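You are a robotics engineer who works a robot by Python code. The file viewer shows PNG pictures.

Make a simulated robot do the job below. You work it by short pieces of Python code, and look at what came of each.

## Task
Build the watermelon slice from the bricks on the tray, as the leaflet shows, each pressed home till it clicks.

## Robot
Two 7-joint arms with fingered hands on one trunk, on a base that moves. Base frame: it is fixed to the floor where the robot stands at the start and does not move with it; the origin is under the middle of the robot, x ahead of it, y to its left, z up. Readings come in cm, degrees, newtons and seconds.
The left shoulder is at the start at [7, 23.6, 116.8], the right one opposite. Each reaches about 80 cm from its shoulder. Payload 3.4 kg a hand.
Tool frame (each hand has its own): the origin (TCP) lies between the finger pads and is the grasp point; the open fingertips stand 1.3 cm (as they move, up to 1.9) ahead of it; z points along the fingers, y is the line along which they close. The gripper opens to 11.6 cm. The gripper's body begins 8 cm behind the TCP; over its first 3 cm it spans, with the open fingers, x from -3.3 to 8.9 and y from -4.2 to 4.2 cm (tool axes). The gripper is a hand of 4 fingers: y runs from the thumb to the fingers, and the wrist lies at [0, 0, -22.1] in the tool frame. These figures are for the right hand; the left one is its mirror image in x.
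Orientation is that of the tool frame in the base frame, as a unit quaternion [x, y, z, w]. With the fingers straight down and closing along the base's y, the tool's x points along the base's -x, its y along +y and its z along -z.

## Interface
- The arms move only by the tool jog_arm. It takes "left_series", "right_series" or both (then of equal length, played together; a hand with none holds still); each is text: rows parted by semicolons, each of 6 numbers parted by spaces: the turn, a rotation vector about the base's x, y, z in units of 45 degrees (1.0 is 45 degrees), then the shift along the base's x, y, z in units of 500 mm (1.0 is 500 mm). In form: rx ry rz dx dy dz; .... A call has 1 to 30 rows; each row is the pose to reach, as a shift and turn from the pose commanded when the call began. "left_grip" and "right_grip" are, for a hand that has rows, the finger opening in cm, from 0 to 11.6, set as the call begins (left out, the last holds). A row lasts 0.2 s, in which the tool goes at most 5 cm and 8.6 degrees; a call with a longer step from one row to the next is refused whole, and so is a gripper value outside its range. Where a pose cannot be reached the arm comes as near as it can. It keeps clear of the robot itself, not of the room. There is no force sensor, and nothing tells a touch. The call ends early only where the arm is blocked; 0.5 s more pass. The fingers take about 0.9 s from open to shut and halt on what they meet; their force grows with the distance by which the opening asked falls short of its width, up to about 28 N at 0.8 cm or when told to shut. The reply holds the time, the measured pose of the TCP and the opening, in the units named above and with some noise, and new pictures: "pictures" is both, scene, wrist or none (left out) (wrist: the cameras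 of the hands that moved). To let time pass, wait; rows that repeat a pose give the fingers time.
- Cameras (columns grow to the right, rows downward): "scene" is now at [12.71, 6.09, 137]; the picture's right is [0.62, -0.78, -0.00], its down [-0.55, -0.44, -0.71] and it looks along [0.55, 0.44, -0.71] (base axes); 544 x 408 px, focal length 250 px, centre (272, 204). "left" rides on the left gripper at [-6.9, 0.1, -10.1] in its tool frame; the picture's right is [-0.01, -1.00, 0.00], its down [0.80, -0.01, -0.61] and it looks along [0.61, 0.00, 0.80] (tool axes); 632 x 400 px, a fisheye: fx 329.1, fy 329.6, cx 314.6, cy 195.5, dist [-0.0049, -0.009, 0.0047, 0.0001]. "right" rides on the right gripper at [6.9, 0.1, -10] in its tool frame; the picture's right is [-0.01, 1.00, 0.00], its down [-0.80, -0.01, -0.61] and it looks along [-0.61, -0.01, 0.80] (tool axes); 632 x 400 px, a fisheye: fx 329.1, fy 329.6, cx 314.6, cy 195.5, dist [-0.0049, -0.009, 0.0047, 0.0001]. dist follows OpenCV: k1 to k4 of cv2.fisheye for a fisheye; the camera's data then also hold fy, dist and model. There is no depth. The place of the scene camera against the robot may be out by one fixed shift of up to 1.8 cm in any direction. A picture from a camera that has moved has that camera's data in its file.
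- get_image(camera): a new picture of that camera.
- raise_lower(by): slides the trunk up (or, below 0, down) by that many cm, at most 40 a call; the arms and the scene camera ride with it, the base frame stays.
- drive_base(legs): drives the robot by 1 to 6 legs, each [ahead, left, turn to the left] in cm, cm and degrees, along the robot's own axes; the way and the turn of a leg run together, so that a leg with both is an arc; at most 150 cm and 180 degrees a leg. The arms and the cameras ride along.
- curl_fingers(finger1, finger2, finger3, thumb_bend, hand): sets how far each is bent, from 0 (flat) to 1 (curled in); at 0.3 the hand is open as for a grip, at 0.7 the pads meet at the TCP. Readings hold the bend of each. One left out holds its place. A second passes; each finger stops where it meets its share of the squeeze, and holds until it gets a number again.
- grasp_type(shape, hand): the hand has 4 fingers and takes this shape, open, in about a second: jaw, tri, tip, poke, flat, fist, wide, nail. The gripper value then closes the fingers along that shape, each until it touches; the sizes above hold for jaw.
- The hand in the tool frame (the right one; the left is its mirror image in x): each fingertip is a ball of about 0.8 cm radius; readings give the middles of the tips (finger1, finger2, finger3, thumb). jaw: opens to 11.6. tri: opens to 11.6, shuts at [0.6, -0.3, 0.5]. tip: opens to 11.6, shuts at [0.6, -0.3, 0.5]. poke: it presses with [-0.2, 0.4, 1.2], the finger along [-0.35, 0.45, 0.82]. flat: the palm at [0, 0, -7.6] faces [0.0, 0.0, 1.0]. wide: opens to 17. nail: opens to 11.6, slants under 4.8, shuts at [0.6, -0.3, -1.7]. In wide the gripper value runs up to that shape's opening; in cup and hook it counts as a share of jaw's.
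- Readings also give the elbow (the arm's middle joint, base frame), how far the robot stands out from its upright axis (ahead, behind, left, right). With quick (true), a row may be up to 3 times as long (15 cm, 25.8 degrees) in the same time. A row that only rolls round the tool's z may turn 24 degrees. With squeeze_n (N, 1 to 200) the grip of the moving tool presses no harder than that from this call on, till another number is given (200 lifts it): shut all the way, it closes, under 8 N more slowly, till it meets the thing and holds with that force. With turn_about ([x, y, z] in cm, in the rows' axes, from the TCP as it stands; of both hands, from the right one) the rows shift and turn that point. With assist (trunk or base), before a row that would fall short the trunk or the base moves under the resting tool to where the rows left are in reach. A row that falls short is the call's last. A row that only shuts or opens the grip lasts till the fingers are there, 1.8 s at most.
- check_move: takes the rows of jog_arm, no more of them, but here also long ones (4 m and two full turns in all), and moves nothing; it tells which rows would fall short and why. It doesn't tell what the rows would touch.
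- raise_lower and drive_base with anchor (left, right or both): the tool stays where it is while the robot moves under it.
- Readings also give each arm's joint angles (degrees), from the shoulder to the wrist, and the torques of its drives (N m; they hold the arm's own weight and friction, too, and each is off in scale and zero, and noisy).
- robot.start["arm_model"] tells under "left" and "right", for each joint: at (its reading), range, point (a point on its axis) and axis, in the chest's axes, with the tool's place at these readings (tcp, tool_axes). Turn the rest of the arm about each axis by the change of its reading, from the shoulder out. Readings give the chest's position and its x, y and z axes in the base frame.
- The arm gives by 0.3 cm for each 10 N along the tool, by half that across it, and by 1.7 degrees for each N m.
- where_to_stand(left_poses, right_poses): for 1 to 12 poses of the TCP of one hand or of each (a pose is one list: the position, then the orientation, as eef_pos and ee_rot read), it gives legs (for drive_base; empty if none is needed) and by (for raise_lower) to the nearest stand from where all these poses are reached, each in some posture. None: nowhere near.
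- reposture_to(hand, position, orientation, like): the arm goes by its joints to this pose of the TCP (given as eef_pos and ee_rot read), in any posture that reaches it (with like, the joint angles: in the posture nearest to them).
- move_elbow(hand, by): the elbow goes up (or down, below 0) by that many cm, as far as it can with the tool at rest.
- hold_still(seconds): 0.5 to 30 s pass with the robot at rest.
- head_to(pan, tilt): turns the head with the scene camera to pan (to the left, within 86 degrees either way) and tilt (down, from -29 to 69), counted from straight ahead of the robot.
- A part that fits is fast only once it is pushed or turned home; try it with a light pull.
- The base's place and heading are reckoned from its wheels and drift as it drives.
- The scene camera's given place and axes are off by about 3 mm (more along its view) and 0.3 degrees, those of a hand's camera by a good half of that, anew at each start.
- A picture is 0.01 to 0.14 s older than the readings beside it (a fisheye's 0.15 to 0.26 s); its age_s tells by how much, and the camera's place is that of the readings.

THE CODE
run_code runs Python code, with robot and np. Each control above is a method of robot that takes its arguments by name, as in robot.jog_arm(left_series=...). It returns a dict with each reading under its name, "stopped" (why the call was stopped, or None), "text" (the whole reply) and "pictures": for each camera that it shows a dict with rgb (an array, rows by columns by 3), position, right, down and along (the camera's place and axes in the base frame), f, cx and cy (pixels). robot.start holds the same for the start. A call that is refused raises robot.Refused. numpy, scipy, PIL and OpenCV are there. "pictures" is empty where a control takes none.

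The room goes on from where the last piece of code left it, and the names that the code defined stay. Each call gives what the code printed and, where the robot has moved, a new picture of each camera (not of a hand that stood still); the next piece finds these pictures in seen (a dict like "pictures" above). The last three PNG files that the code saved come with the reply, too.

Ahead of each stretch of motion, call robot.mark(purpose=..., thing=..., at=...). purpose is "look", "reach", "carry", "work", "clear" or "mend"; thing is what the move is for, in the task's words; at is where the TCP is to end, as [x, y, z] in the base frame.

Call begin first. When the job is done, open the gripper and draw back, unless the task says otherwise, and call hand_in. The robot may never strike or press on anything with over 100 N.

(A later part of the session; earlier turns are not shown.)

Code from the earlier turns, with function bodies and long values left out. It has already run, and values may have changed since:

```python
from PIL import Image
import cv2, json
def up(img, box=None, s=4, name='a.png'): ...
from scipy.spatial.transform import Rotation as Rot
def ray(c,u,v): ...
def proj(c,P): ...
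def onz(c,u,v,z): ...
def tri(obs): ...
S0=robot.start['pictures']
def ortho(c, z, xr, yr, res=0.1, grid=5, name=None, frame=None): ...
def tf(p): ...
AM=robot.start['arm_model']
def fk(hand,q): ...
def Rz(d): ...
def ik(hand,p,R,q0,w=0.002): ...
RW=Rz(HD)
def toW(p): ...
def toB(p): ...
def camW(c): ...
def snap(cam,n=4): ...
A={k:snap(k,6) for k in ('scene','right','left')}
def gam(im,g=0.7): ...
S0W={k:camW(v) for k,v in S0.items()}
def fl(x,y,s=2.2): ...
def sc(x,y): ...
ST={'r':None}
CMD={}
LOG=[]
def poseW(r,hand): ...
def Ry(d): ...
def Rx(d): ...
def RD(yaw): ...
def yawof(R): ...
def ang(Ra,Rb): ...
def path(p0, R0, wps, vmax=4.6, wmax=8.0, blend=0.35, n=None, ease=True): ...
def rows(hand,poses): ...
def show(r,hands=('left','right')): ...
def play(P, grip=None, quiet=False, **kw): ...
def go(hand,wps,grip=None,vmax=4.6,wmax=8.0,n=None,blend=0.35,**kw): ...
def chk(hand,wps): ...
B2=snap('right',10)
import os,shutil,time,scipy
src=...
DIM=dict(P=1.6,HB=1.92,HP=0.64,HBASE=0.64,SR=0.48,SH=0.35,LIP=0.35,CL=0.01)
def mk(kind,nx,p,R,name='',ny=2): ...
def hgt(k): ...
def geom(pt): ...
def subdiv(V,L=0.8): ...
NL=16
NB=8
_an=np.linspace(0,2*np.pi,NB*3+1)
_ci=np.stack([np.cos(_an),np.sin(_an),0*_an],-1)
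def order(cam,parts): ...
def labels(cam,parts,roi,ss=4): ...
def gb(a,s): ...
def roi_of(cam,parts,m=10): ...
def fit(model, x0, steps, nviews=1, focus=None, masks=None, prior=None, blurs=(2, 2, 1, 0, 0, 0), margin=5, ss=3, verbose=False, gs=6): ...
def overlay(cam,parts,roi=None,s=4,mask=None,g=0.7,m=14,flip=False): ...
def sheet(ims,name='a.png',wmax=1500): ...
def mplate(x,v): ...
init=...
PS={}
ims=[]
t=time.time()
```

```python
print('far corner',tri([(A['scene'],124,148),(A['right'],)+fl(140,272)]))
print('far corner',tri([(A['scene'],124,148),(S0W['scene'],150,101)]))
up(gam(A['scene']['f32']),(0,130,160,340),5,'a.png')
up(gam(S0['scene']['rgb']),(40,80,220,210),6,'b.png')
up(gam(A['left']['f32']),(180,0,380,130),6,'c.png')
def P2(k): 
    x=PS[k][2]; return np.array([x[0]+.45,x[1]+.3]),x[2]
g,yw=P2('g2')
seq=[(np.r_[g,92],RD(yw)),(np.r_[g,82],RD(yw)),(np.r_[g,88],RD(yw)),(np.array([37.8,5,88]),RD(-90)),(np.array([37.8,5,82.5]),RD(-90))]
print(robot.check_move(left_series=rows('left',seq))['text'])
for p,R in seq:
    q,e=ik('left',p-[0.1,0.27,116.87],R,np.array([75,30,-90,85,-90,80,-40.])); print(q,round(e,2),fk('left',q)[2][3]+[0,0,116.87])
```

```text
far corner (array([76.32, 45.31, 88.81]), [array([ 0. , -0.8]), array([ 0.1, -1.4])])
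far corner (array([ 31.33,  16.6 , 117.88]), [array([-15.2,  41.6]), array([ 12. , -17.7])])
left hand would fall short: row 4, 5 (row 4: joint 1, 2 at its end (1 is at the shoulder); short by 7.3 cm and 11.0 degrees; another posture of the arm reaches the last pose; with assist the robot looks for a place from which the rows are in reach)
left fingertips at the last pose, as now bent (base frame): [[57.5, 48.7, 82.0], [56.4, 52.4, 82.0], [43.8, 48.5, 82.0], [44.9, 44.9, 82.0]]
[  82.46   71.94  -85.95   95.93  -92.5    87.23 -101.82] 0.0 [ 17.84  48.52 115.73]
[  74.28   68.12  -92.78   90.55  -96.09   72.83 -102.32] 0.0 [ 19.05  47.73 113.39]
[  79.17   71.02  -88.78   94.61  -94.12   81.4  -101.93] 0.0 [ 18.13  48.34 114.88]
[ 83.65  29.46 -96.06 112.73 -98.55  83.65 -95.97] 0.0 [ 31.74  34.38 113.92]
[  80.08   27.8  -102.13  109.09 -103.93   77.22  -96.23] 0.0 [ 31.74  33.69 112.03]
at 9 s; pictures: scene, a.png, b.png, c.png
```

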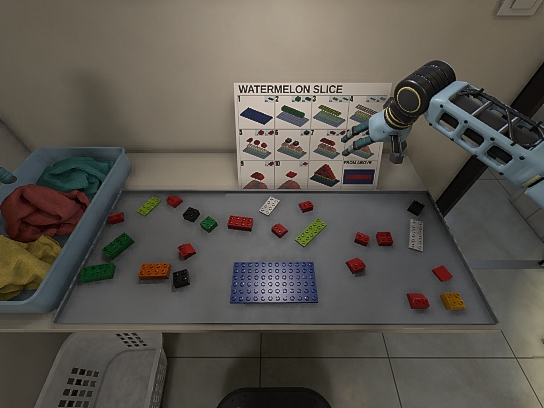

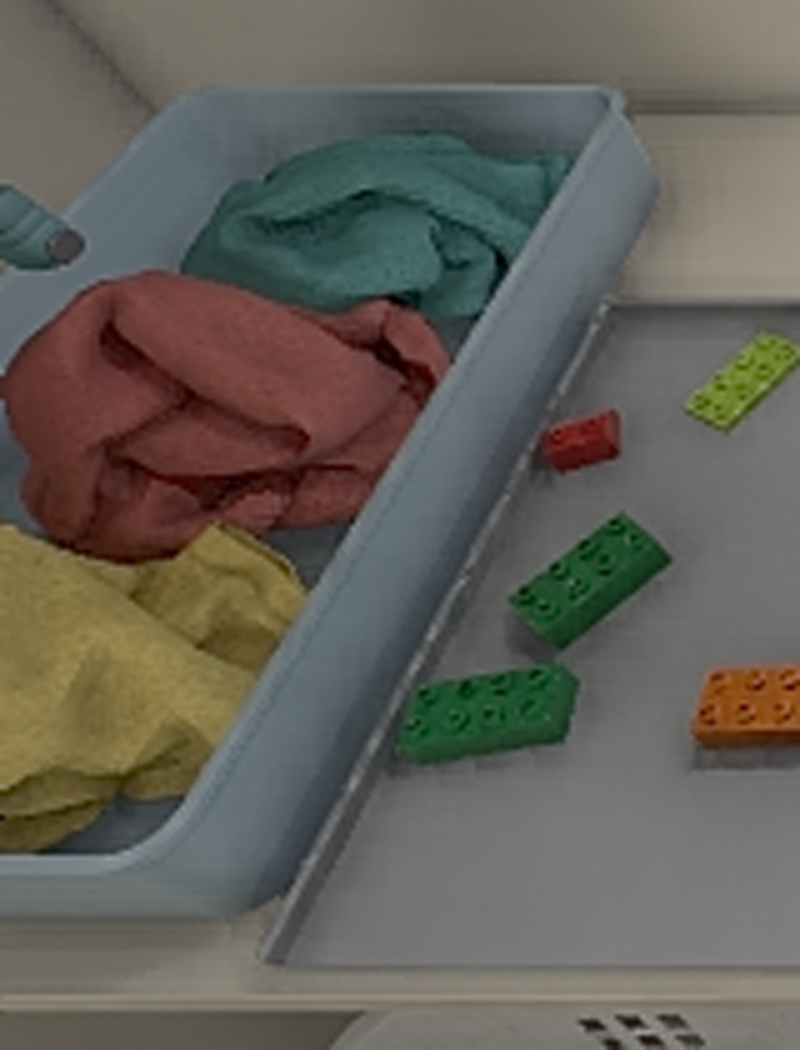

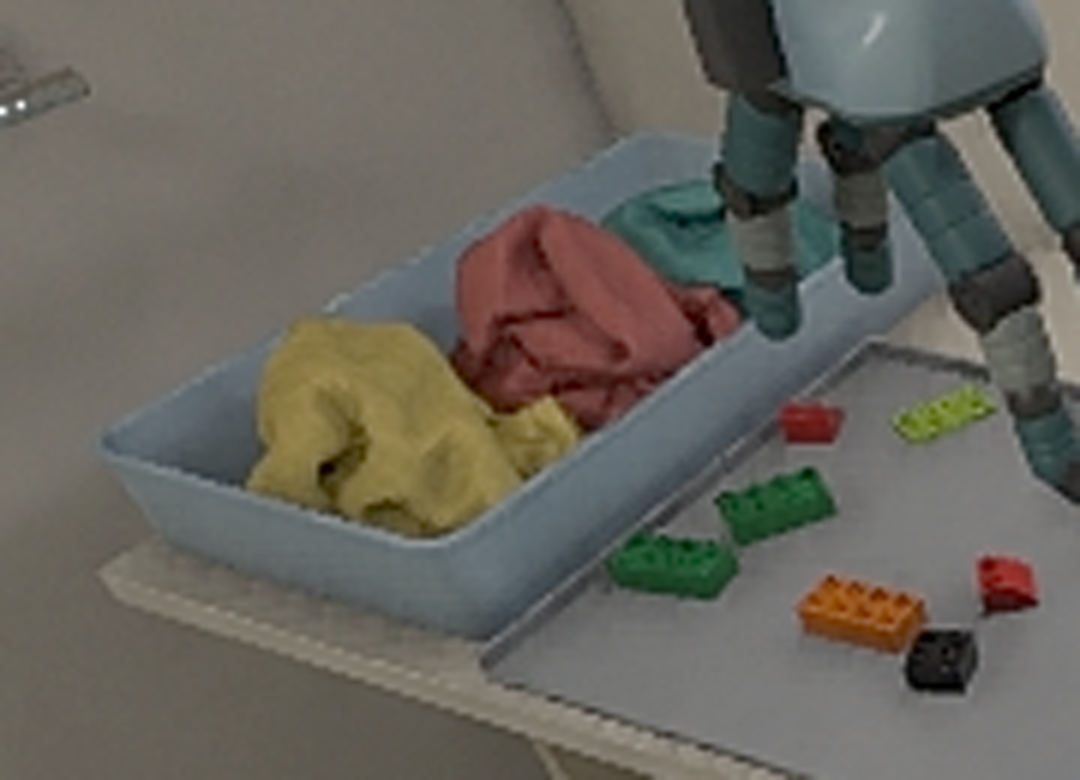

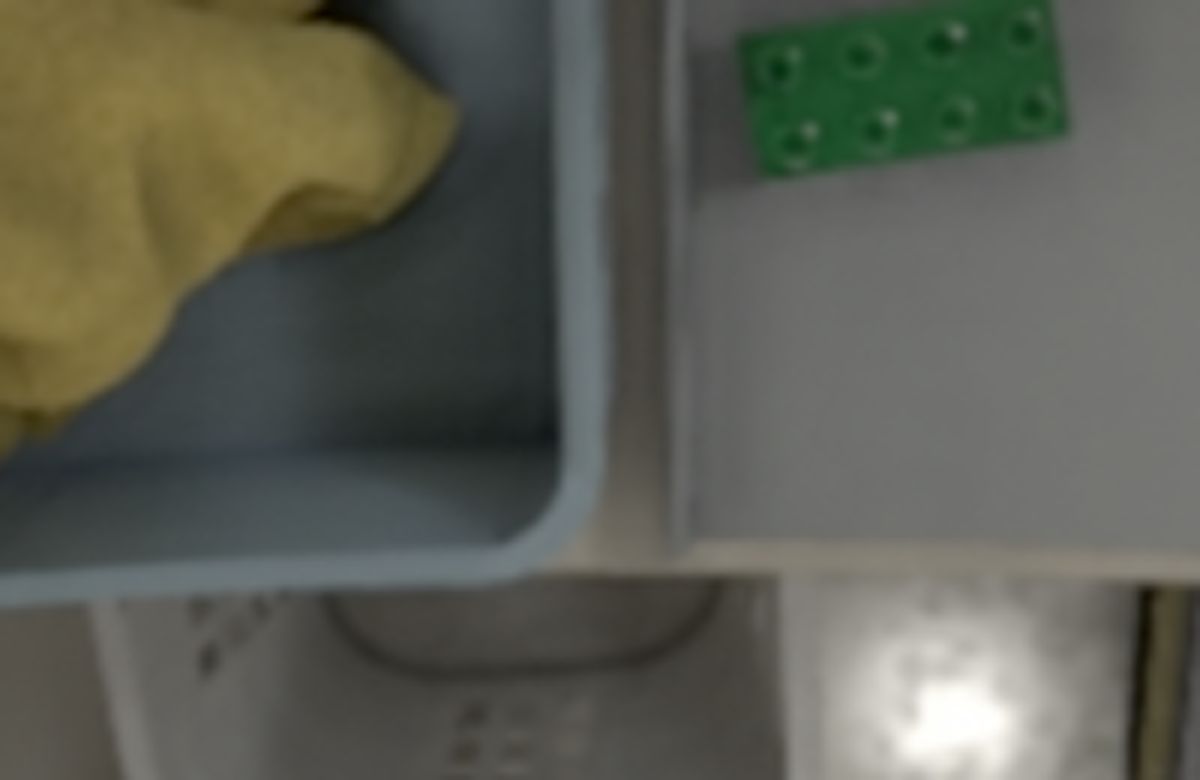

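```python
print(onz(A['left'],281,40,87),onz(A['left'],295,40,81.3),tri([(A['scene'],30,304),(A['left'],274,93)]))
CH=np.array([0.1,0.27,116.87])
q0=np.array(AM['left']['at'])
q1,e=ik('left',np.r_[g,93]-CH,RD(yw),np.array([65,45,-75,97,-85,92,-80.]),w=0.01); print(q1,e)
for s in np.linspace(0,1,9):
    p,R,pts_,_=fk('left',q0+(q1-q0)*s); print(round(s,2),p+CH,R[:,2],pts_[3]+CH)
```

```text
[37.25 46.88 87.  ] [36.19 45.66 81.3 ] (array([30.59, 47.96, 85.73]), [array([-0.6,  0.3]), array([ 0.5, -0.6])])
[  71.29   71.22  -70.73   96.09  -95.6    92.21 -102.02] 0.008118573501880307
0.0 [ 36.59  43.18 113.61] [ 0.  0. -1.] [  7.57  48.82 128.05]
0.12 [ 36.76  45.42 110.82] [ 0.02 -0.04 -1.  ] [  7.01  49.83 125.44]
0.25 [ 37.26  46.65 107.66] [ 0.03 -0.08 -1.  ] [  7.09  50.54 122.81]
0.38 [ 38.16  46.88 104.38] [ 0.02 -0.11 -0.99] [  7.8   50.95 120.31]
0.5 [ 39.44  46.23 101.22] [ 0.02 -0.13 -0.99] [  9.09  51.06 118.1 ]
0.62 [41.04 44.88 98.38] [ 0.01 -0.13 -0.99] [ 10.87  50.87 116.29]
0.75 [42.85 43.06 96.02] [-0.   -0.11 -0.99] [ 13.02  50.4  115.01]
0.88 [44.79 41.04 94.21] [-0.01 -0.07 -1.  ] [ 15.41  49.67 114.32]
1.0 [46.8 39.1 93. ] [-0.  0. -1.] [ 17.89  48.7  114.25]
at 9 s; pictures: none, as the robot has not moved
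```

```python
def quatB(R): return Rot.from_matrix(RW@R).as_quat().tolist()
tgt=(np.r_[g,92.5],RD(yw))
robot.mark(purpose="reach",thing="green 2x4 brick",at=toB(np.r_[g,82]).tolist())
r=robot.reposture_to(hand='left',position=toB(tgt[0]).tolist(),orientation=quatB(tgt[1]),like=q1.tolist())
CMD['left']=tgt; ST['r']=r; show(r,['left'])
C1=snap('left',8)
def tool_of(c,hand):
    Rc=np.stack([c['right'],c['down'],c['along']],1); Rt,pt=MOUNT[hand]
    R=Rc@Rt.T; return c['position']-R@pt,R
MOUNT={}
for h,c in (('left',C1),('right',B2)):
    p,R=poseW(r,h); Rc=np.stack([c['right'],c['down'],c['along']],1)
    MOUNT[h]=(R.T@Rc,R.T@(c['position']-p)); print(h,MOUNT[h][1],MOUNT[h][0].round(4).tolist())
    p,R=poseW(robot.start,h); c=S0W[h]; Rc=np.stack([c['right'],c['down'],c['along']],1); print(R.T@(c['position']-p),(R.T@Rc).round(4).tolist())
up(gam(C1['f32']),(150,0,480,250),4,'a.png')
```

```text
left t 11.5 pos [46.8  39.09 92.44] cmd [46.8 39.1 92.5] yaw -35.8 rot err [ 0.15  0.05 -0.01] w 11.59 q [67.2, 71.5, -66.7, 97.2, -97.0, 92.4, -101.6]
left [ -7.04   0.04 -10.14] [[-0.0089, 0.7951, 0.6064], [-1.0, -0.0071, -0.0053], [0.0001, -0.6065, 0.7951]]
[ -6.82  -0.14 -10.14] [[-0.0082, 0.795, 0.6065], [-1.0, -0.0064, -0.005], [-0.0001, -0.6065, 0.7951]]
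right [  6.85   0.22 -10.05] [[-0.0091, -0.7956, -0.6057], [1.0, -0.0066, -0.0064], [0.0011, -0.6058, 0.7956]]
[  6.63   0.18 -10.12] [[-0.0071, -0.7941, -0.6077], [1.0, -0.0054, -0.0047], [0.0004, -0.6077, 0.7942]]
at 12 s; pictures: scene, left, a.png
```

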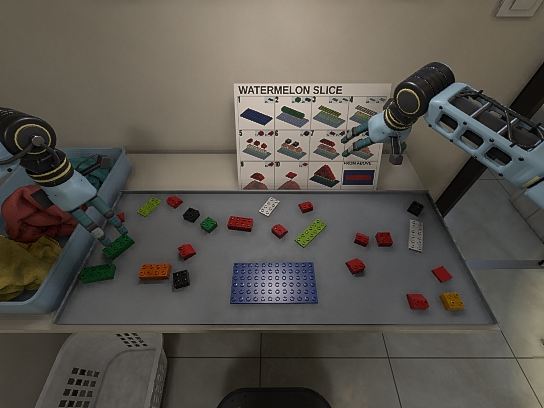

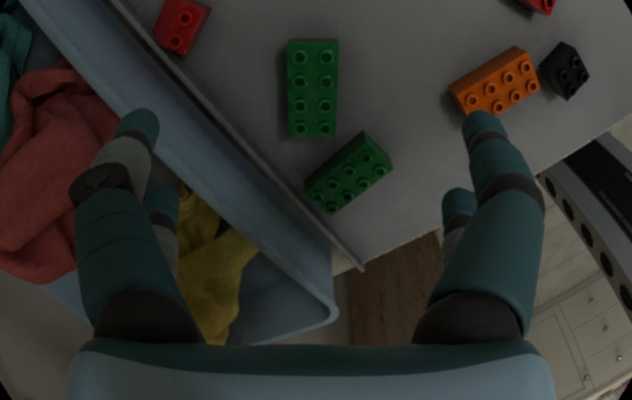

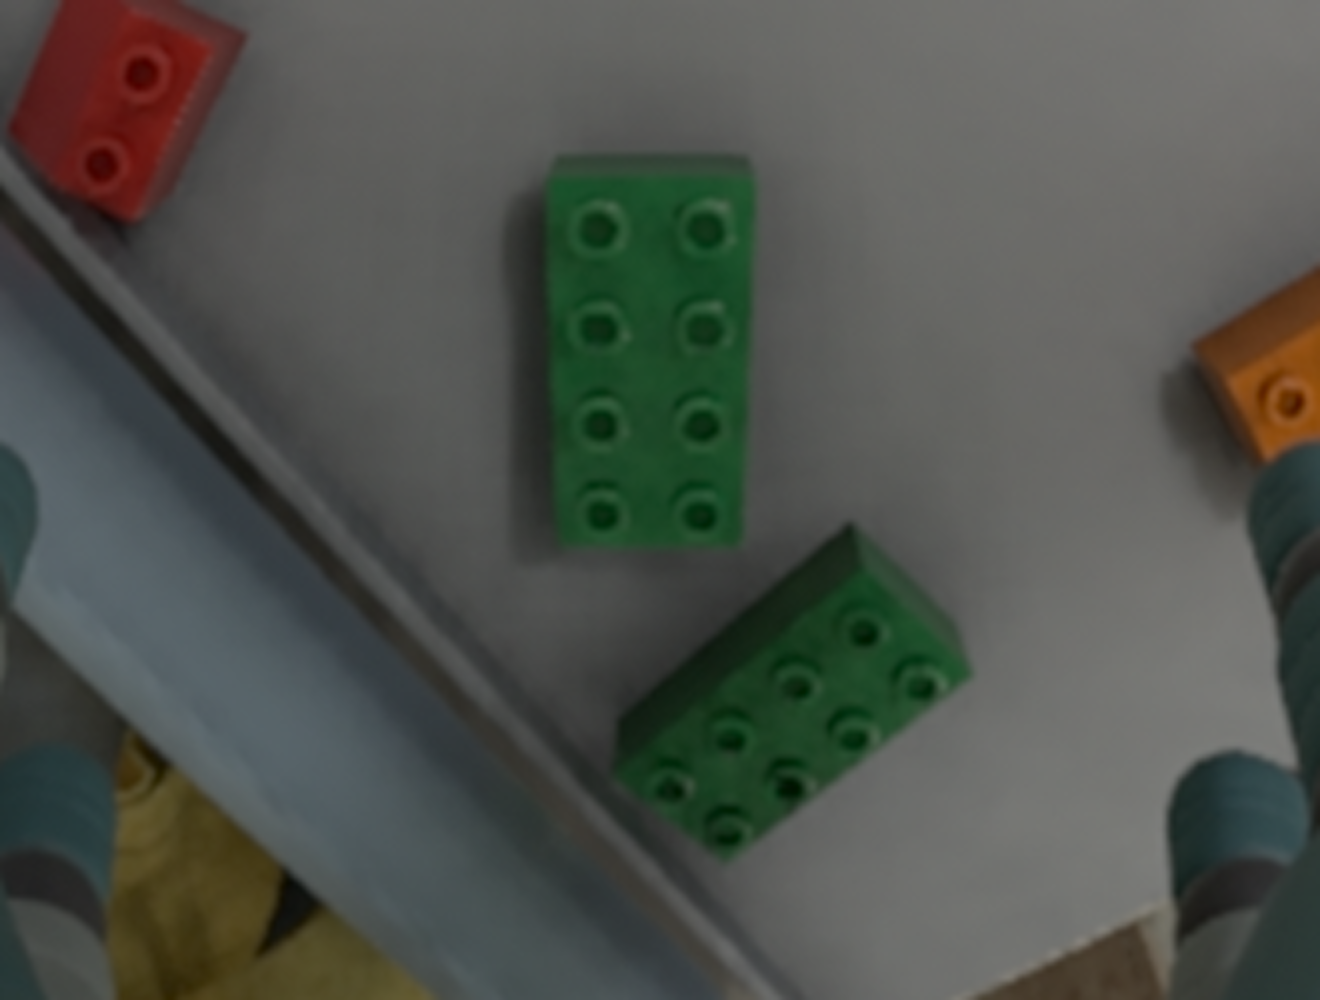

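```python
src=src.replace("NL=16;","NL=20;").replace("CL=0.01)","CL=0.01,HR=0.3,HD=0.35)")
src=src.replace("                cv2.fillConvexPoly(im,Hi[s,:-1],b+7,8,4)\n",
"""                cv2.fillConvexPoly(im,Hi[s,:-1],b+7,8,4)
                cv2.fillConvexPoly(im,Ht[s],b+16,8,4)
                ar,pl=cv2.intersectConvexConvex(Ht[s].astype(np.float32),Hb[s].astype(np.float32))
                if ar>0 and pl is not None: cv2.fillConvexPoly(im,np.round(pl[:,0]).astype(np.int32),b+17,8,4)
""")
src=src.replace("            vis=((cl-lo)","            ht=S[:,None]+_ci[:-1]*DIM['HR']+[0,0,DIM['SH']]; Ht=px(ht@R.T+p); Hb=px((ht-[0,0,DIM['HD']])@R.T+p)\n            vis=((cl-lo)")
src=src.replace("lab=np.where((lab>0)&(k>=8),lab-k+8,lab)","lab=np.where((lab>0)&(k>=8),lab-k+np.where(k>=16,7,8),lab)")
open('fitlib.py','w').write(src); exec(src)
def m(x,v):
    DIM.update(SR=x[7],SH=x[8],HR=x[9],HD=x[10],HB=x[11],CL=x[12])
    return C1,[mk('brick',4,[x[0],x[1],x[6]-x[11]],x[2]),mk('brick',4,[x[3],x[4],x[6]-x[11]],x[5])]
f=fit(m,[46.8,39.1,-36,39.65,41,101,82.3,.48,.4,.3,.4,1.92,.01],[.03,.03,.5,.03,.03,.5,.08,.02,.04,.02,.05,.06,.02],blurs=(2,1,1,0,0,0,0,0,0),ss=4,prior=[1,1,10,1,1,10,1,.1,.2,.1,.3,.2,.05])
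np.set_printoptions(precision=3)
print(f['x'],f['sd'],f['dx'],f['rms'])
d=f['dbg'][0]
sheet([cv2.resize(gam(z),None,fx=4,fy=4,interpolation=cv2.INTER_CUBIC) for z in (d['I'],d['M'])]+[overlay(*m(f['x'],0),s=4)],wmax=1800)
```

```text
[ 46.903  39.183 -35.726  39.776  41.075 100.211  82.588   0.442   0.446   0.286   0.249   1.909   0.035] [0.01  0.008 0.124 0.021 0.011 0.141 0.033 0.01  0.022 0.008 0.068 0.029 0.006] [ 0.002 -0.002 -0.014  0.009 -0.004 -0.022  0.012  0.001  0.003 -0.001  0.004 -0.003  0.002] [5.0]
at 12 s; pictures: a.png
```

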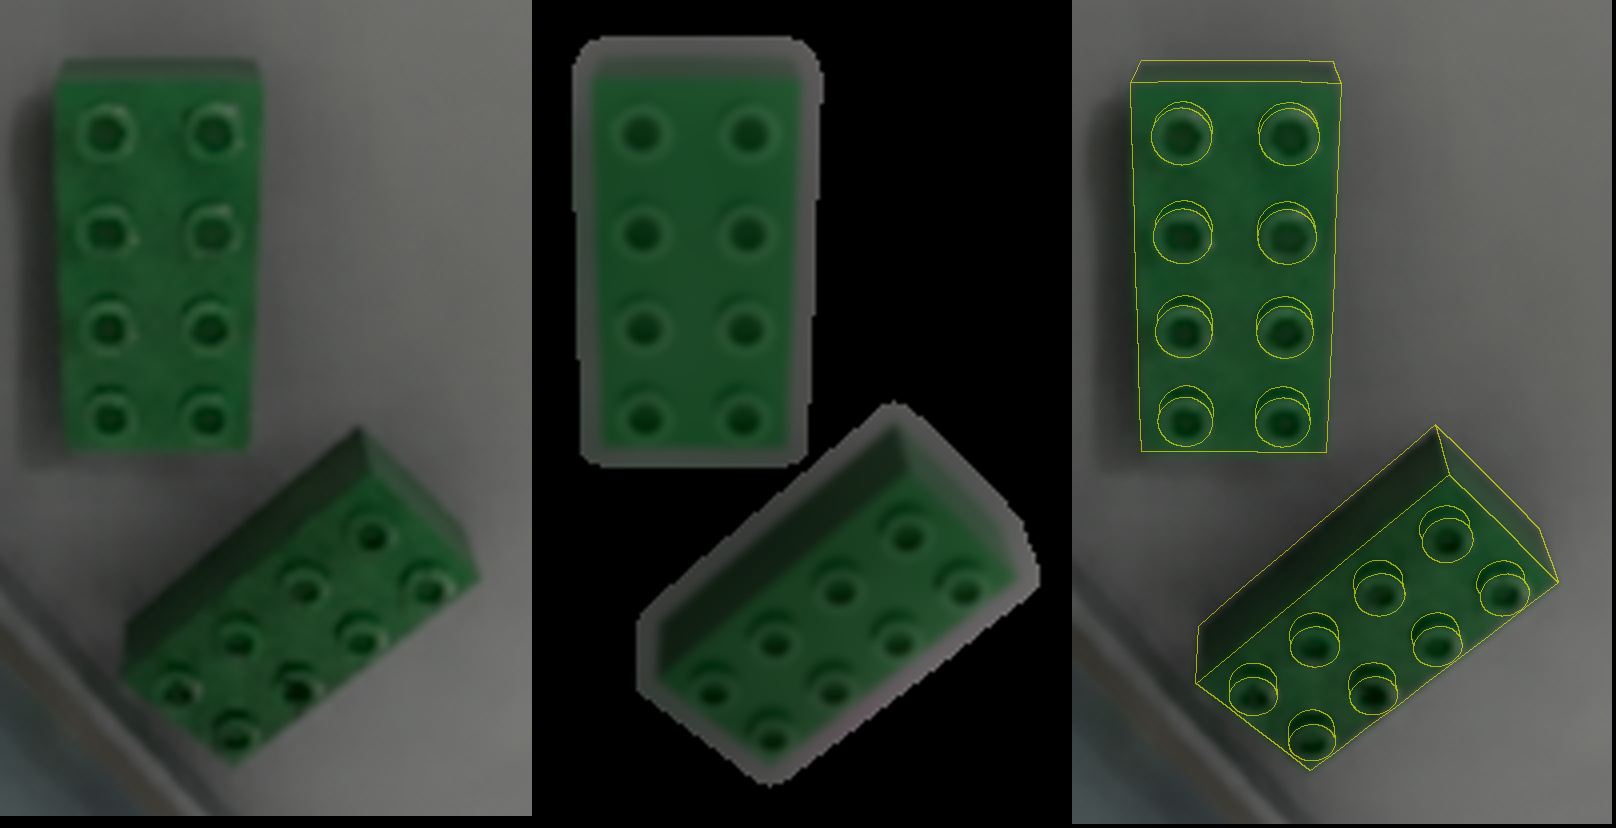

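```python
DIM.update(SR=.455,SH=.45,HR=.29,HD=.3,HB=1.92,CL=.03)
G2=f['x'][:3].copy(); G1=f['x'][3:6].copy(); ZT=80.65
ax=Rz(G2[2])[:,0]
gp=np.r_[G2[:2],0]+0.1*ax
r=go('left',[(gp+[0,0,84.6],RD(G2[2]))],grip=4.6)
print(r['left_fingertips'],r['left_bend'])
C2=snap('left',8)
up(gam(C2['f32']),(130,20,500,330),4,'a.png')
```

```text
left t 12.7 pos [46.997 39.064 84.61 ] cmd [46.984 39.124 84.6  ] yaw -35.8 rot err [ 0.154  0.052 -0.074] w 5.24 q [59.7, 68.9, -70.2, 93.2, -101.2, 81.9, -102.5]
  > left joints allow a turn about the tool's z of: [70.0, -270.0]
[[-1.9, 3.51, 0.57], [1.93, 3.45, 0.5], [1.86, -3.48, 0.5], [-1.89, -3.4, 0.47]] [0.51, 0.51, 0.51, 0.53]
at 13 s; pictures: scene, left, a.png
```

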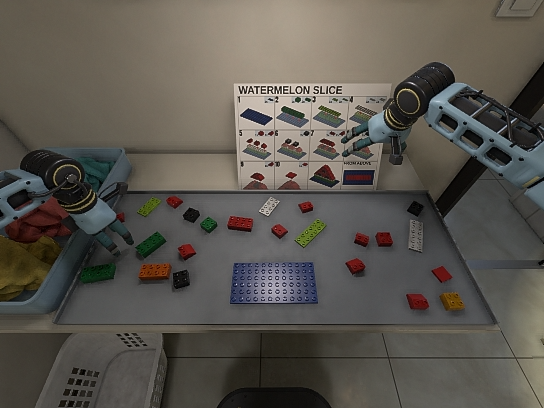

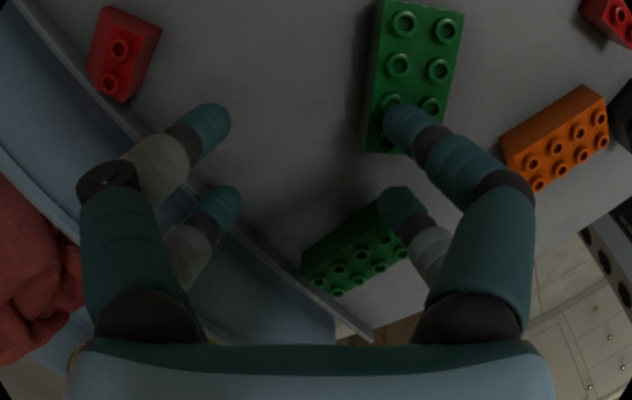

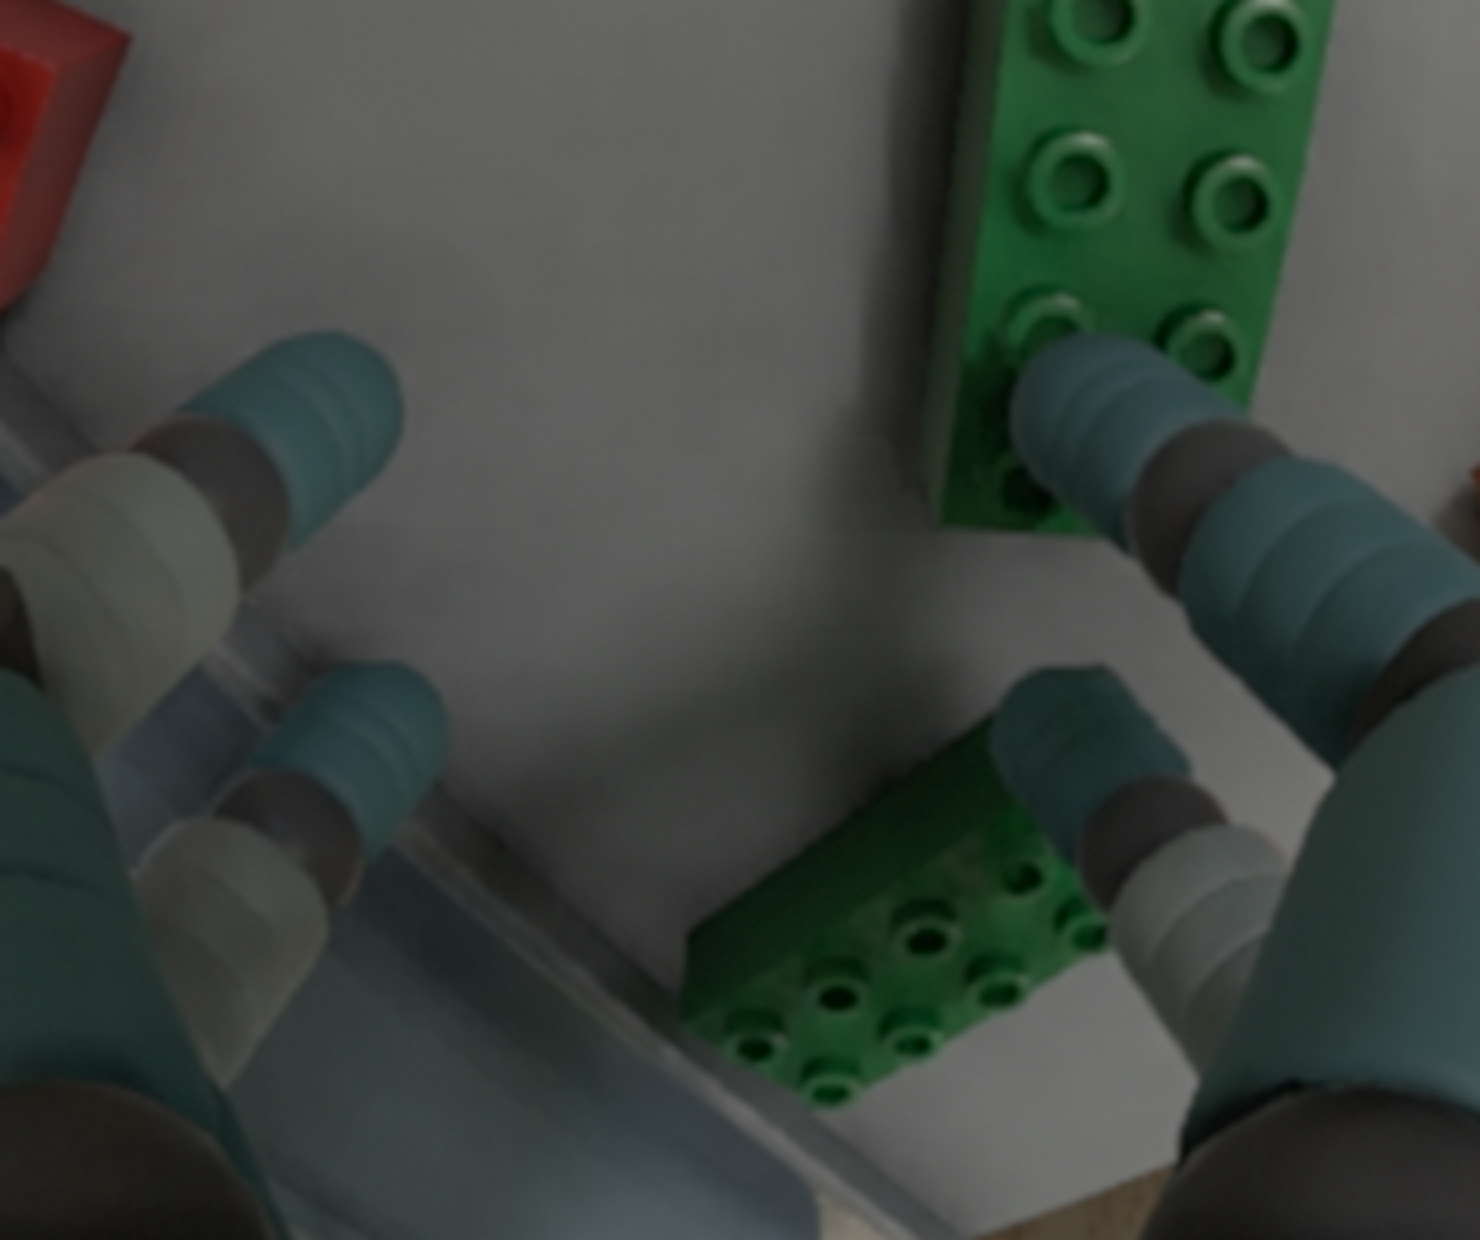

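```python
MOUNT['left']=(MOUNT['left'][0],np.array([-6.9,0.06,-10.13])); MOUNT['right']=(MOUNT['right'][0],np.array([6.87,0.12,-10.05]))
def camT(c,hand):
    c=dict(c); Rt,pt=MOUNT[hand]; c['position']=pt.copy(); c['right'],c['down'],c['along']=Rt.T; return c
def onx(c,u,v,x):
    d=ray(c,u,v); return c['position']+d*(x-c['position'][0])/d[0]
ct=camT(C2,'left')
for nm,(u,v),x in [('tip',(210,123),-1.9),('dip',(183,143),-1.9),('pip',(112,185),-1.9),('pip outer',(77,190),-1.9),('mcp',(148,345),-1.9),('mcp outer',(93,335),-1.9),('tipR',(404,124),-1.9),('dipR',(432,145),-1.9),('pipR',(505,195),-1.9),('pipR outer',(535,200),-1.9),('far tip',(222,205),1.9),('far dip',(203,227),1.9)]:
    print(nm,onx(ct,u,v,x))
ct=camT(C1,'left')
for nm,(u,v),x in [('tip',(138,129),-1.9),('dip',(125,150),-1.9),('pip',(102,185),-1.9),('pip outer',(70,192),-1.9)]:
    print('open',nm,onx(ct,u,v,x))
S2=snap('scene',8)
sheet([cv2.resize(gam(z['f32'][135:335,0:230]),None,fx=3.4,fy=3.4,interpolation=cv2.INTER_CUBIC) for z in (A['scene'],S2)],wmax=1800)
D=np.clip(128+2*(S2['f32']-A['scene']['f32']),0,255).astype(np.uint8); up(D,(0,130,520,340),3,'b.png')
print(tool_of(C1,'left')[0],tool_of(C2,'left')[0])
```

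```text
tip [-1.9    3.957  0.876]
dip [-1.9    4.513 -0.674]
pip [-1.9    6.103 -3.127]
pip outer [-1.9    7.427 -3.379]
mcp [-1.9    2.917 -7.895]
mcp outer [-1.9    4.167 -7.925]
tipR [-1.9   -3.325  0.865]
dipR [-1.9   -3.947 -0.721]
pipR [-1.9   -5.451 -3.487]
pipR outer [-1.9   -6.483 -3.717]
far tip [1.9   4.007 0.681]
far dip [ 1.9    4.506 -0.748]
open tip [-1.9    7.055  0.706]
open dip [-1.9    6.757 -0.99 ]
open pip [-1.9    6.509 -3.123]
open pip outer [-1.9    7.677 -3.484]
[46.892 38.994 92.446] [46.953 39.038 84.521]
at 13 s; pictures: a.png, b.png
```

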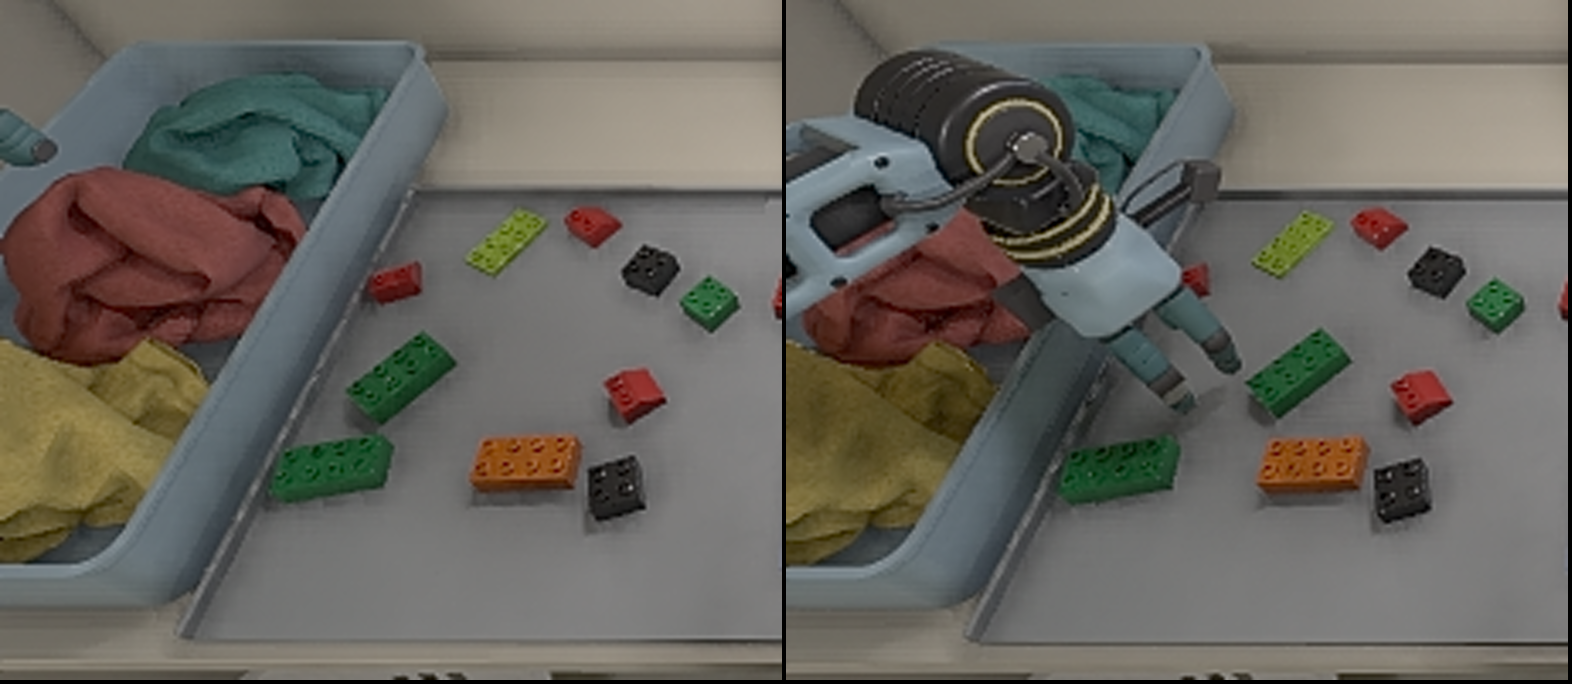

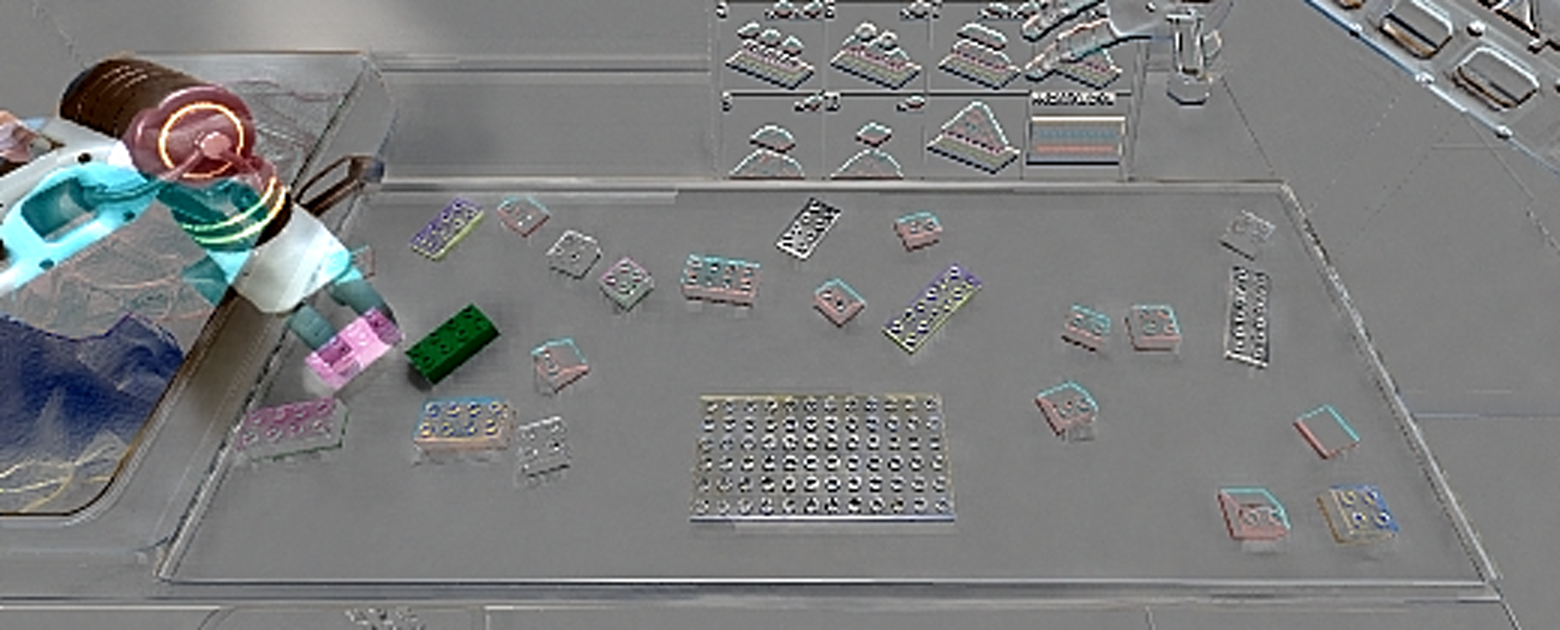

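```python
t=robot.check_move(left_series="0 0 0 0 0 0"); T=toW(np.array(t['left fingertips at the last pose, as now bent (base frame)'])); print(T, (T-CMD['left'][0])@CMD['left'][1])
print(LOG[-1]['text'])
def polymask(polys,shape=(400,632)):
    m=np.zeros(shape,np.uint8)
    for p in polys: cv2.fillPoly(m,[np.array(p,np.int32)],1)
    return m
mk2=polymask([[(378,125),(385,103),(405,98),(445,118),(545,190),(545,400),(400,400),(370,200),(415,160),(390,150)]])
f=fit(lambda x,v:(C2,[mk('brick',4,[x[0],x[1],x[3]],x[2])]),[47.2,32,-42,ZT],[.03,.03,.5,.05],masks=[mk2],blurs=(6,4,4,2,2,1,0,0),prior=[3,3,20,.3])
print(f['x'],f['sd'],f['rms']); G2=f['x'][:3]
o=overlay(C2,[mk('brick',4,[G2[0],G2[1],f['x'][3]],G2[2]),mk('brick',4,[G1[0],G1[1],ZT],G1[2])],roi=(0,0,632,400),s=2,mask=mk2,g=.55)
o=np.ascontiguousarray(o)
for (y,z,col) in [(47,87,(255,0,0)),(46,87,(0,255,255)),(45.7,81.5,(0,255,0))]:
    for p in proj(C2,np.array([[x,y,z] for x in np.arange(30,62,.5)])): cv2.circle(o,tuple(int(a*2) for a in p),1,col,-1)
Image.fromarray(o).save('a.png')
o=cv2.resize(gam(C1['f32'],.55),None,fx=2,fy=2)
for (y,z,col) in [(47,87,(255,0,0)),(46,87,(0,255,255)),(45.7,81.5,(0,255,0))]:
    for p in proj(C1,np.array([[x,y,z] for x in np.arange(30,62,.5)])): cv2.circle(o,tuple(int(a*2) for a in p),1,col,-1)
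Image.fromarray(o).save('b.png')
```

```text
[[50.496 40.692 84.1  ]
 [47.397 42.881 84.1  ]
 [43.499 37.581 84.1  ]
 [46.598 35.392 84.1  ]] [[-1.936  3.324  0.5  ]
 [ 1.858  3.291  0.5  ]
 [ 1.928 -3.287  0.5  ]
 [-1.866 -3.255  0.5  ]]
time_s: 12.7
left_eef_pos: [49.82, 84.13, 84.61]
left_ee_rot: [0.165, 0.986, 0.001, -0.001]
left_gripper_width: 5.24
left_shape: jaw
left_bend: [0.51, 0.51, 0.51, 0.53]
left_fingertips: [[-1.9, 3.51, 0.57], [1.93, 3.45, 0.5], [1.86, -3.48, 0.5], [-1.89, -3.4, 0.47]]
left_joint angles: [59.7, 68.9, -70.2, 93.2, -101.2, 81.9, -102.5]
left_joint torques: [9.87, 4.67, 6.05, 0.55, -0.04, -0.19, 0.16]
left_elbow: [19.54, 84.44, 111.9]
right_eef_pos: [86.69, 28.74, 97.51]
right_ee_rot: [-0.143, 0.958, 0.035, 0.248]
right_gripper_width: 11.58
right_shape: jaw
right_bend: [0.3, 0.3, 0.3, 0.3]
right_fingertips: [[1.92, 6.64, 0.53], [-1.94, 6.6, 0.47], [-1.91, -6.6, 0.5], [1.87, -6.66, 0.51]]
right_joint angles: [78.2, 41.4, -72.1, 78.5, 62.2, -74.3, -53.9]
right_joint torques: [13.29, -0.03, 6.16, 0.59, -0.19, 0.51, -0.06]
right_elbow: [55.32, 3.63, 113.63]
left joints allow a turn about the tool's z of: [70.0, -270.0]
trunk travel left (down, up): [-67.5, 26.5]
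robot x, y, heading: [16.11, 33.15, 16.8]
stands out: [69.4, 26.3, 54.7, 46.8]
chest position: [16.36, 33.5, 117.04]
chest axes: [[0.9572, 0.2893, -0.0029], [-0.2893, 0.9572, -0.0005], [0.0026, 0.0013, 1.0]]
head pan, tilt: [0.0, 49.9]
[ 47.236  32.1   -41.907  80.631] [0.034 0.014 0.361 0.072] [13.3]
at 13 s; pictures: scene, a.png, b.png
```

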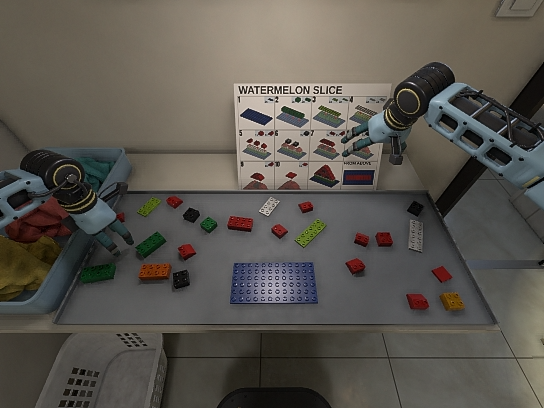

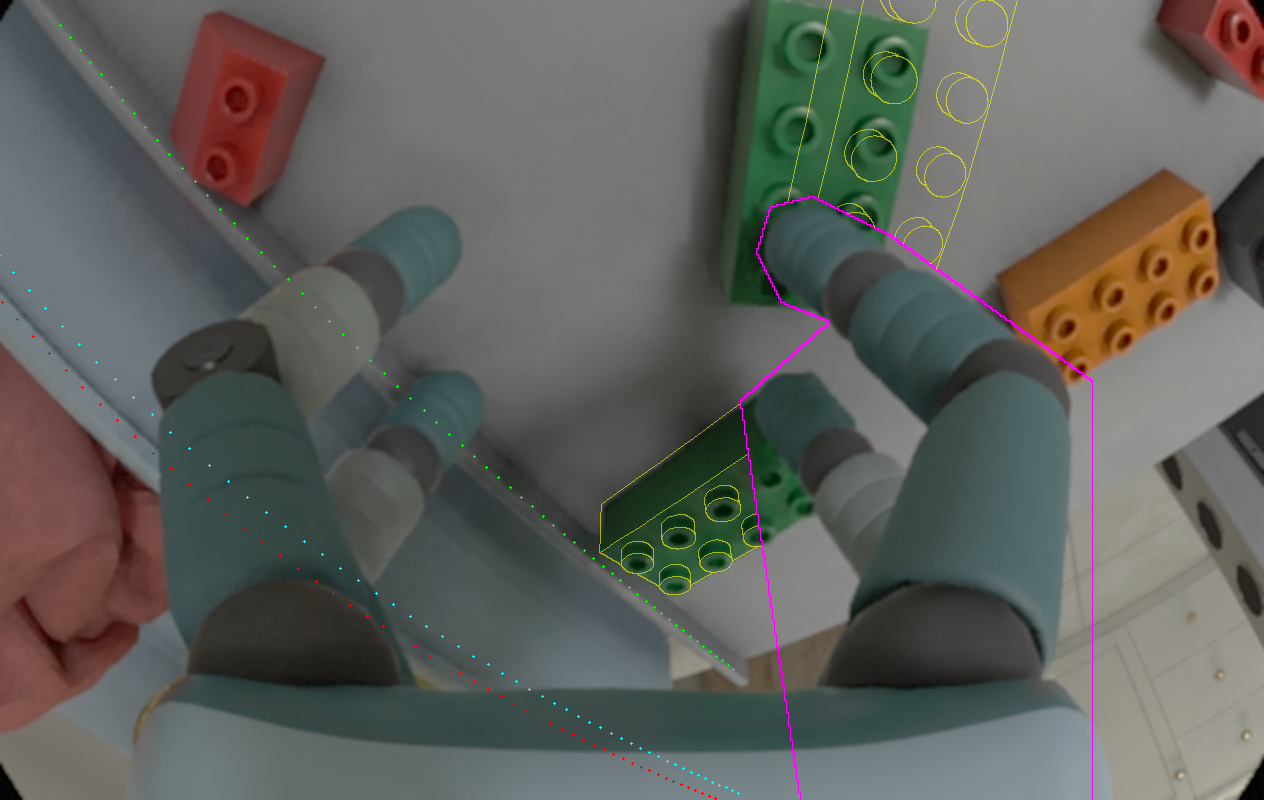

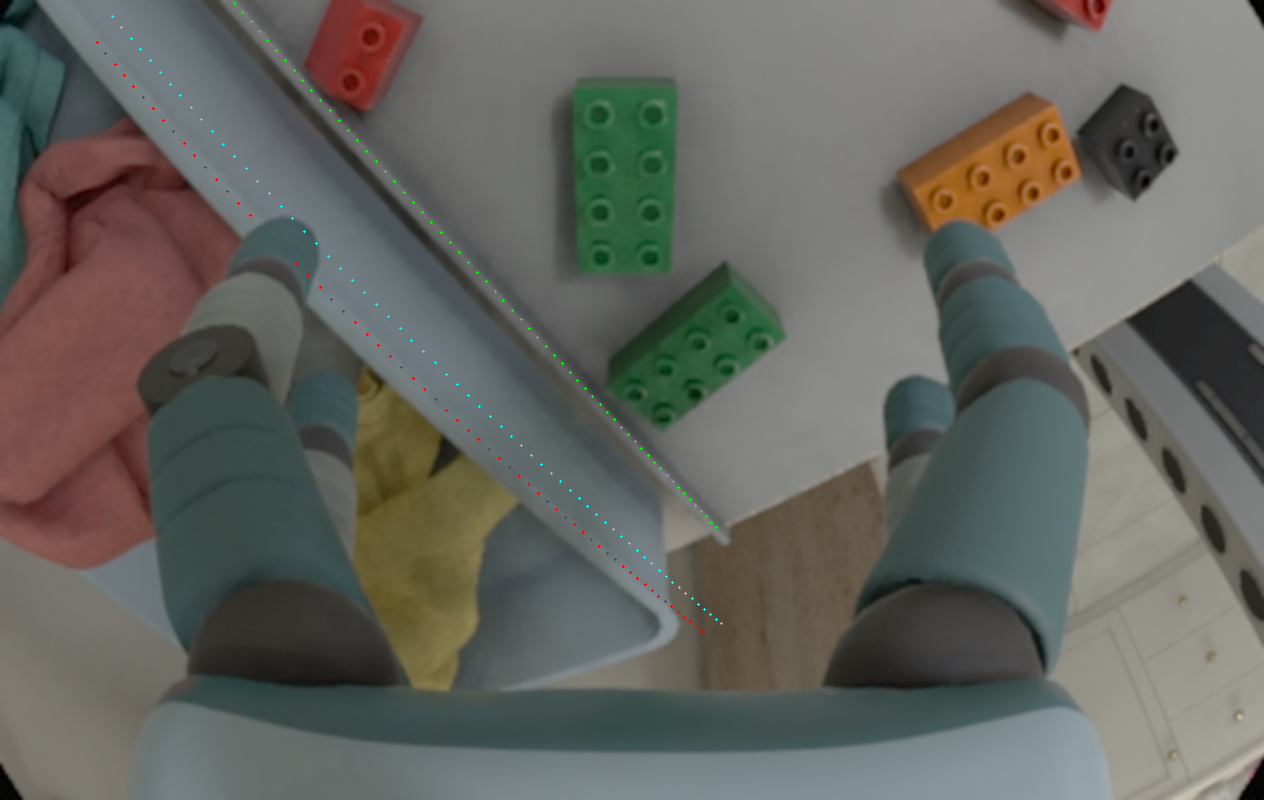

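```python
f=fit(lambda x,v:(C2,[mk('brick',4,[x[0],x[1],x[3]],x[2])]),[47.4,34,-42,ZT],[.03,.03,.5,.05],masks=[mk2],blurs=(4,4,2,2,1,0,0),prior=[3,3,20,.3])
print(f['x'],f['sd'],f['rms']); G2=f['x'][:3]
f2=fit(lambda x,v:(C2,[mk('brick',4,[x[0],x[1],x[3]],x[2])]),np.r_[G1,ZT],[.03,.03,.5,.05],masks=[mk2],blurs=(1,0,0),prior=[3,3,20,.3]); print(f2['x'],f2['sd'])
for c in (C1,C2):
    f3=fit(lambda x,v:(c,[mk('slope',2,[x[0],x[1],x[3]],x[2])]),[56,43.3,22,ZT],[.03,.03,.5,.05],blurs=(2,1,0,0),prior=[3,3,20,.3]); print(f3['x'],f3['sd'],f3['rms'])
o=overlay(C2,[mk('brick',4,[G2[0],G2[1],f['x'][3]],G2[2]),mk('slope',2,f3['x'][[0,1,3]],f3['x'][2])],roi=(50,0,500,200),s=3,mask=mk2,g=.55)
Image.fromarray(o).save('a.png')
```

```text
[ 47.515  34.259 -40.554  81.052] [0.008 0.005 0.116 0.022] [7.0]
[ 39.736  41.102 100.483  80.638] [0.017 0.011 0.154 0.018]
[56.053 43.187 22.654 81.052] [0.015 0.029 0.482 0.068] [5.7]
[56.022 43.323 23.01  80.705] [0.01  0.024 0.273 0.039] [5.1]
at 13 s; pictures: a.png
```

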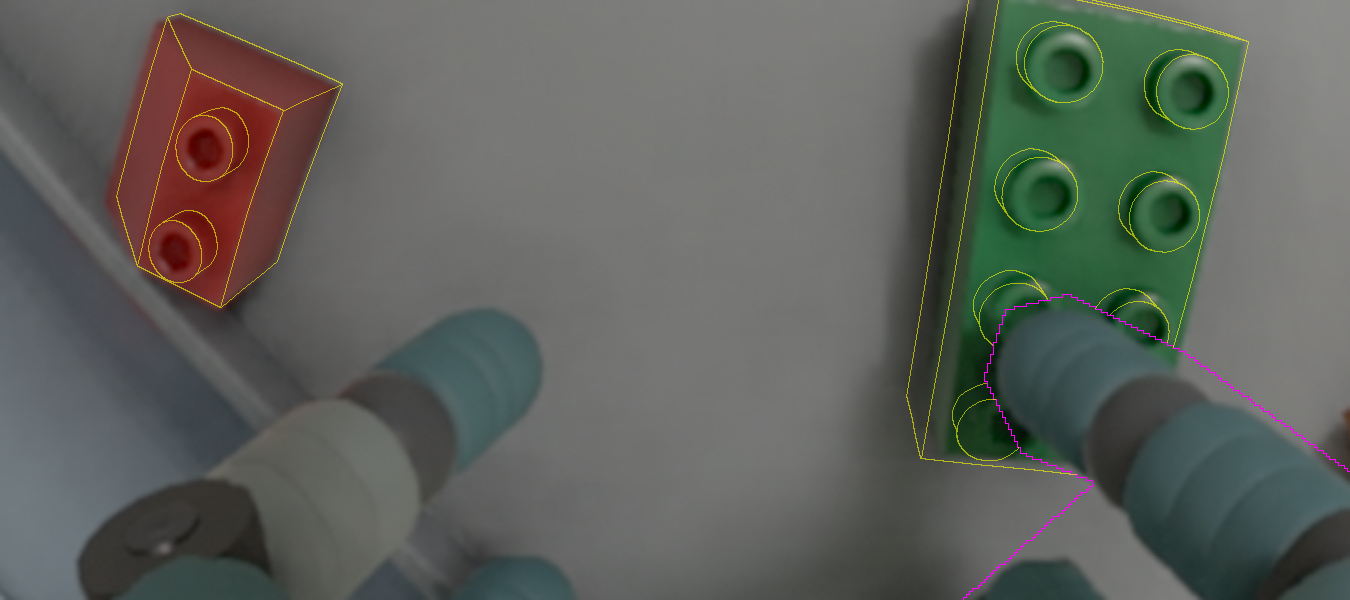

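```python
src=src.replace("verbose=False,gs=6):","verbose=False,gs=6,lum=0.25):\n    TC=np.eye(3)-(1-lum)/3")
src=src.replace("res=(Im+5)/G-5-M; e=np.linalg.norm(res,axis=1); sc_=max(np.median(e)*2.5,3.0)","res=((Im+5)/G-5-M)@TC; e=np.linalg.norm(res,axis=1); sc_=max(np.median(e)*3,2.0)")
src=src.replace("J.append((j*np.sqrt(w)[:,None]).ravel())","J.append((j@TC*np.sqrt(w)[:,None]).ravel())")
open('fitlib.py','w').write(src); D0=dict(DIM); exec(src); DIM.update(D0)
f=fit(lambda x,v:(C2,[mk('brick',4,[x[0],x[1],x[3]],x[2])]),[47.5,34,-42,ZT],[.03,.03,.5,.05],masks=[mk2],blurs=(3,2,1,1,0,0,0),prior=[3,3,20,.3])
print(f['x'],f['sd'],f['rms']); G2=f['x'][:3]
def m(x,v):
    DIM['LIP']=x[4]; return [C1,C2,A['right']][v],[mk('slope',2,[x[0],x[1],x[3]],x[2])]
f3=fit(m,[56,43.3,22,ZT,.6],[.03,.03,.5,.05,.08],nviews=2,blurs=(2,1,1,0,0,0),prior=[3,3,20,.3,1]); print(f3['x'],f3['sd'],f3['rms']); m(f3['x'],0)
o=overlay(C2,[mk('brick',4,[G2[0],G2[1],f['x'][3]],G2[2]),mk('slope',2,f3['x'][[0,1,3]],f3['x'][2])],roi=(50,0,500,200),s=3,mask=mk2,g=.55)
Image.fromarray(o).save('a.png')
ims=[]
for k in ('s3','s4','s5','s6','s7'):
    def m(x,v):
        DIM['LIP']=x[4]; return A['right'],[mk('slope',2,[x[0],x[1],x[3]],x[2])]
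    g,yw=P2(k); f4=fit(m,[g[0],g[1],yw,ZT,.6],[.04,.04,1,.1,.1],blurs=(2,1,1,0,0,0),prior=[3,3,20,.02,1],ss=5); print(k,f4['x'],f4['sd'],f4['rms']); ims.append(overlay(*m(f4['x'],0),s=7,m=5))
sheet(ims,'b.png')
```

```text
[ 47.347  34.142 -38.79   80.739] [0.007 0.004 0.101 0.017] [2.3]
[56.05  43.389 22.664 80.613  0.714] [0.004 0.01  0.146 0.017 0.013] [1.9, 1.7]
s3 [ 45.032  21.884 307.007  80.657   0.708] [0.007 0.014 0.348 0.019 0.052] [1.1]
s4 [ 51.166  -1.494 314.431  80.651   0.761] [0.013 0.01  0.373 0.02  0.04 ] [1.6]
s5 [59.707 -9.171 18.727 80.646  0.304] [0.034 0.025 0.874 0.02  0.083] [3.2]
s6 [ 48.688 -22.958 -26.854  80.647   0.569] [0.03  0.037 1.065 0.02  0.074] [2.7]
s7 [ 41.072 -19.481  20.669  80.662   0.595] [0.012 0.021 0.481 0.019 0.07 ] [1.7]
at 13 s; pictures: a.png, b.png
```

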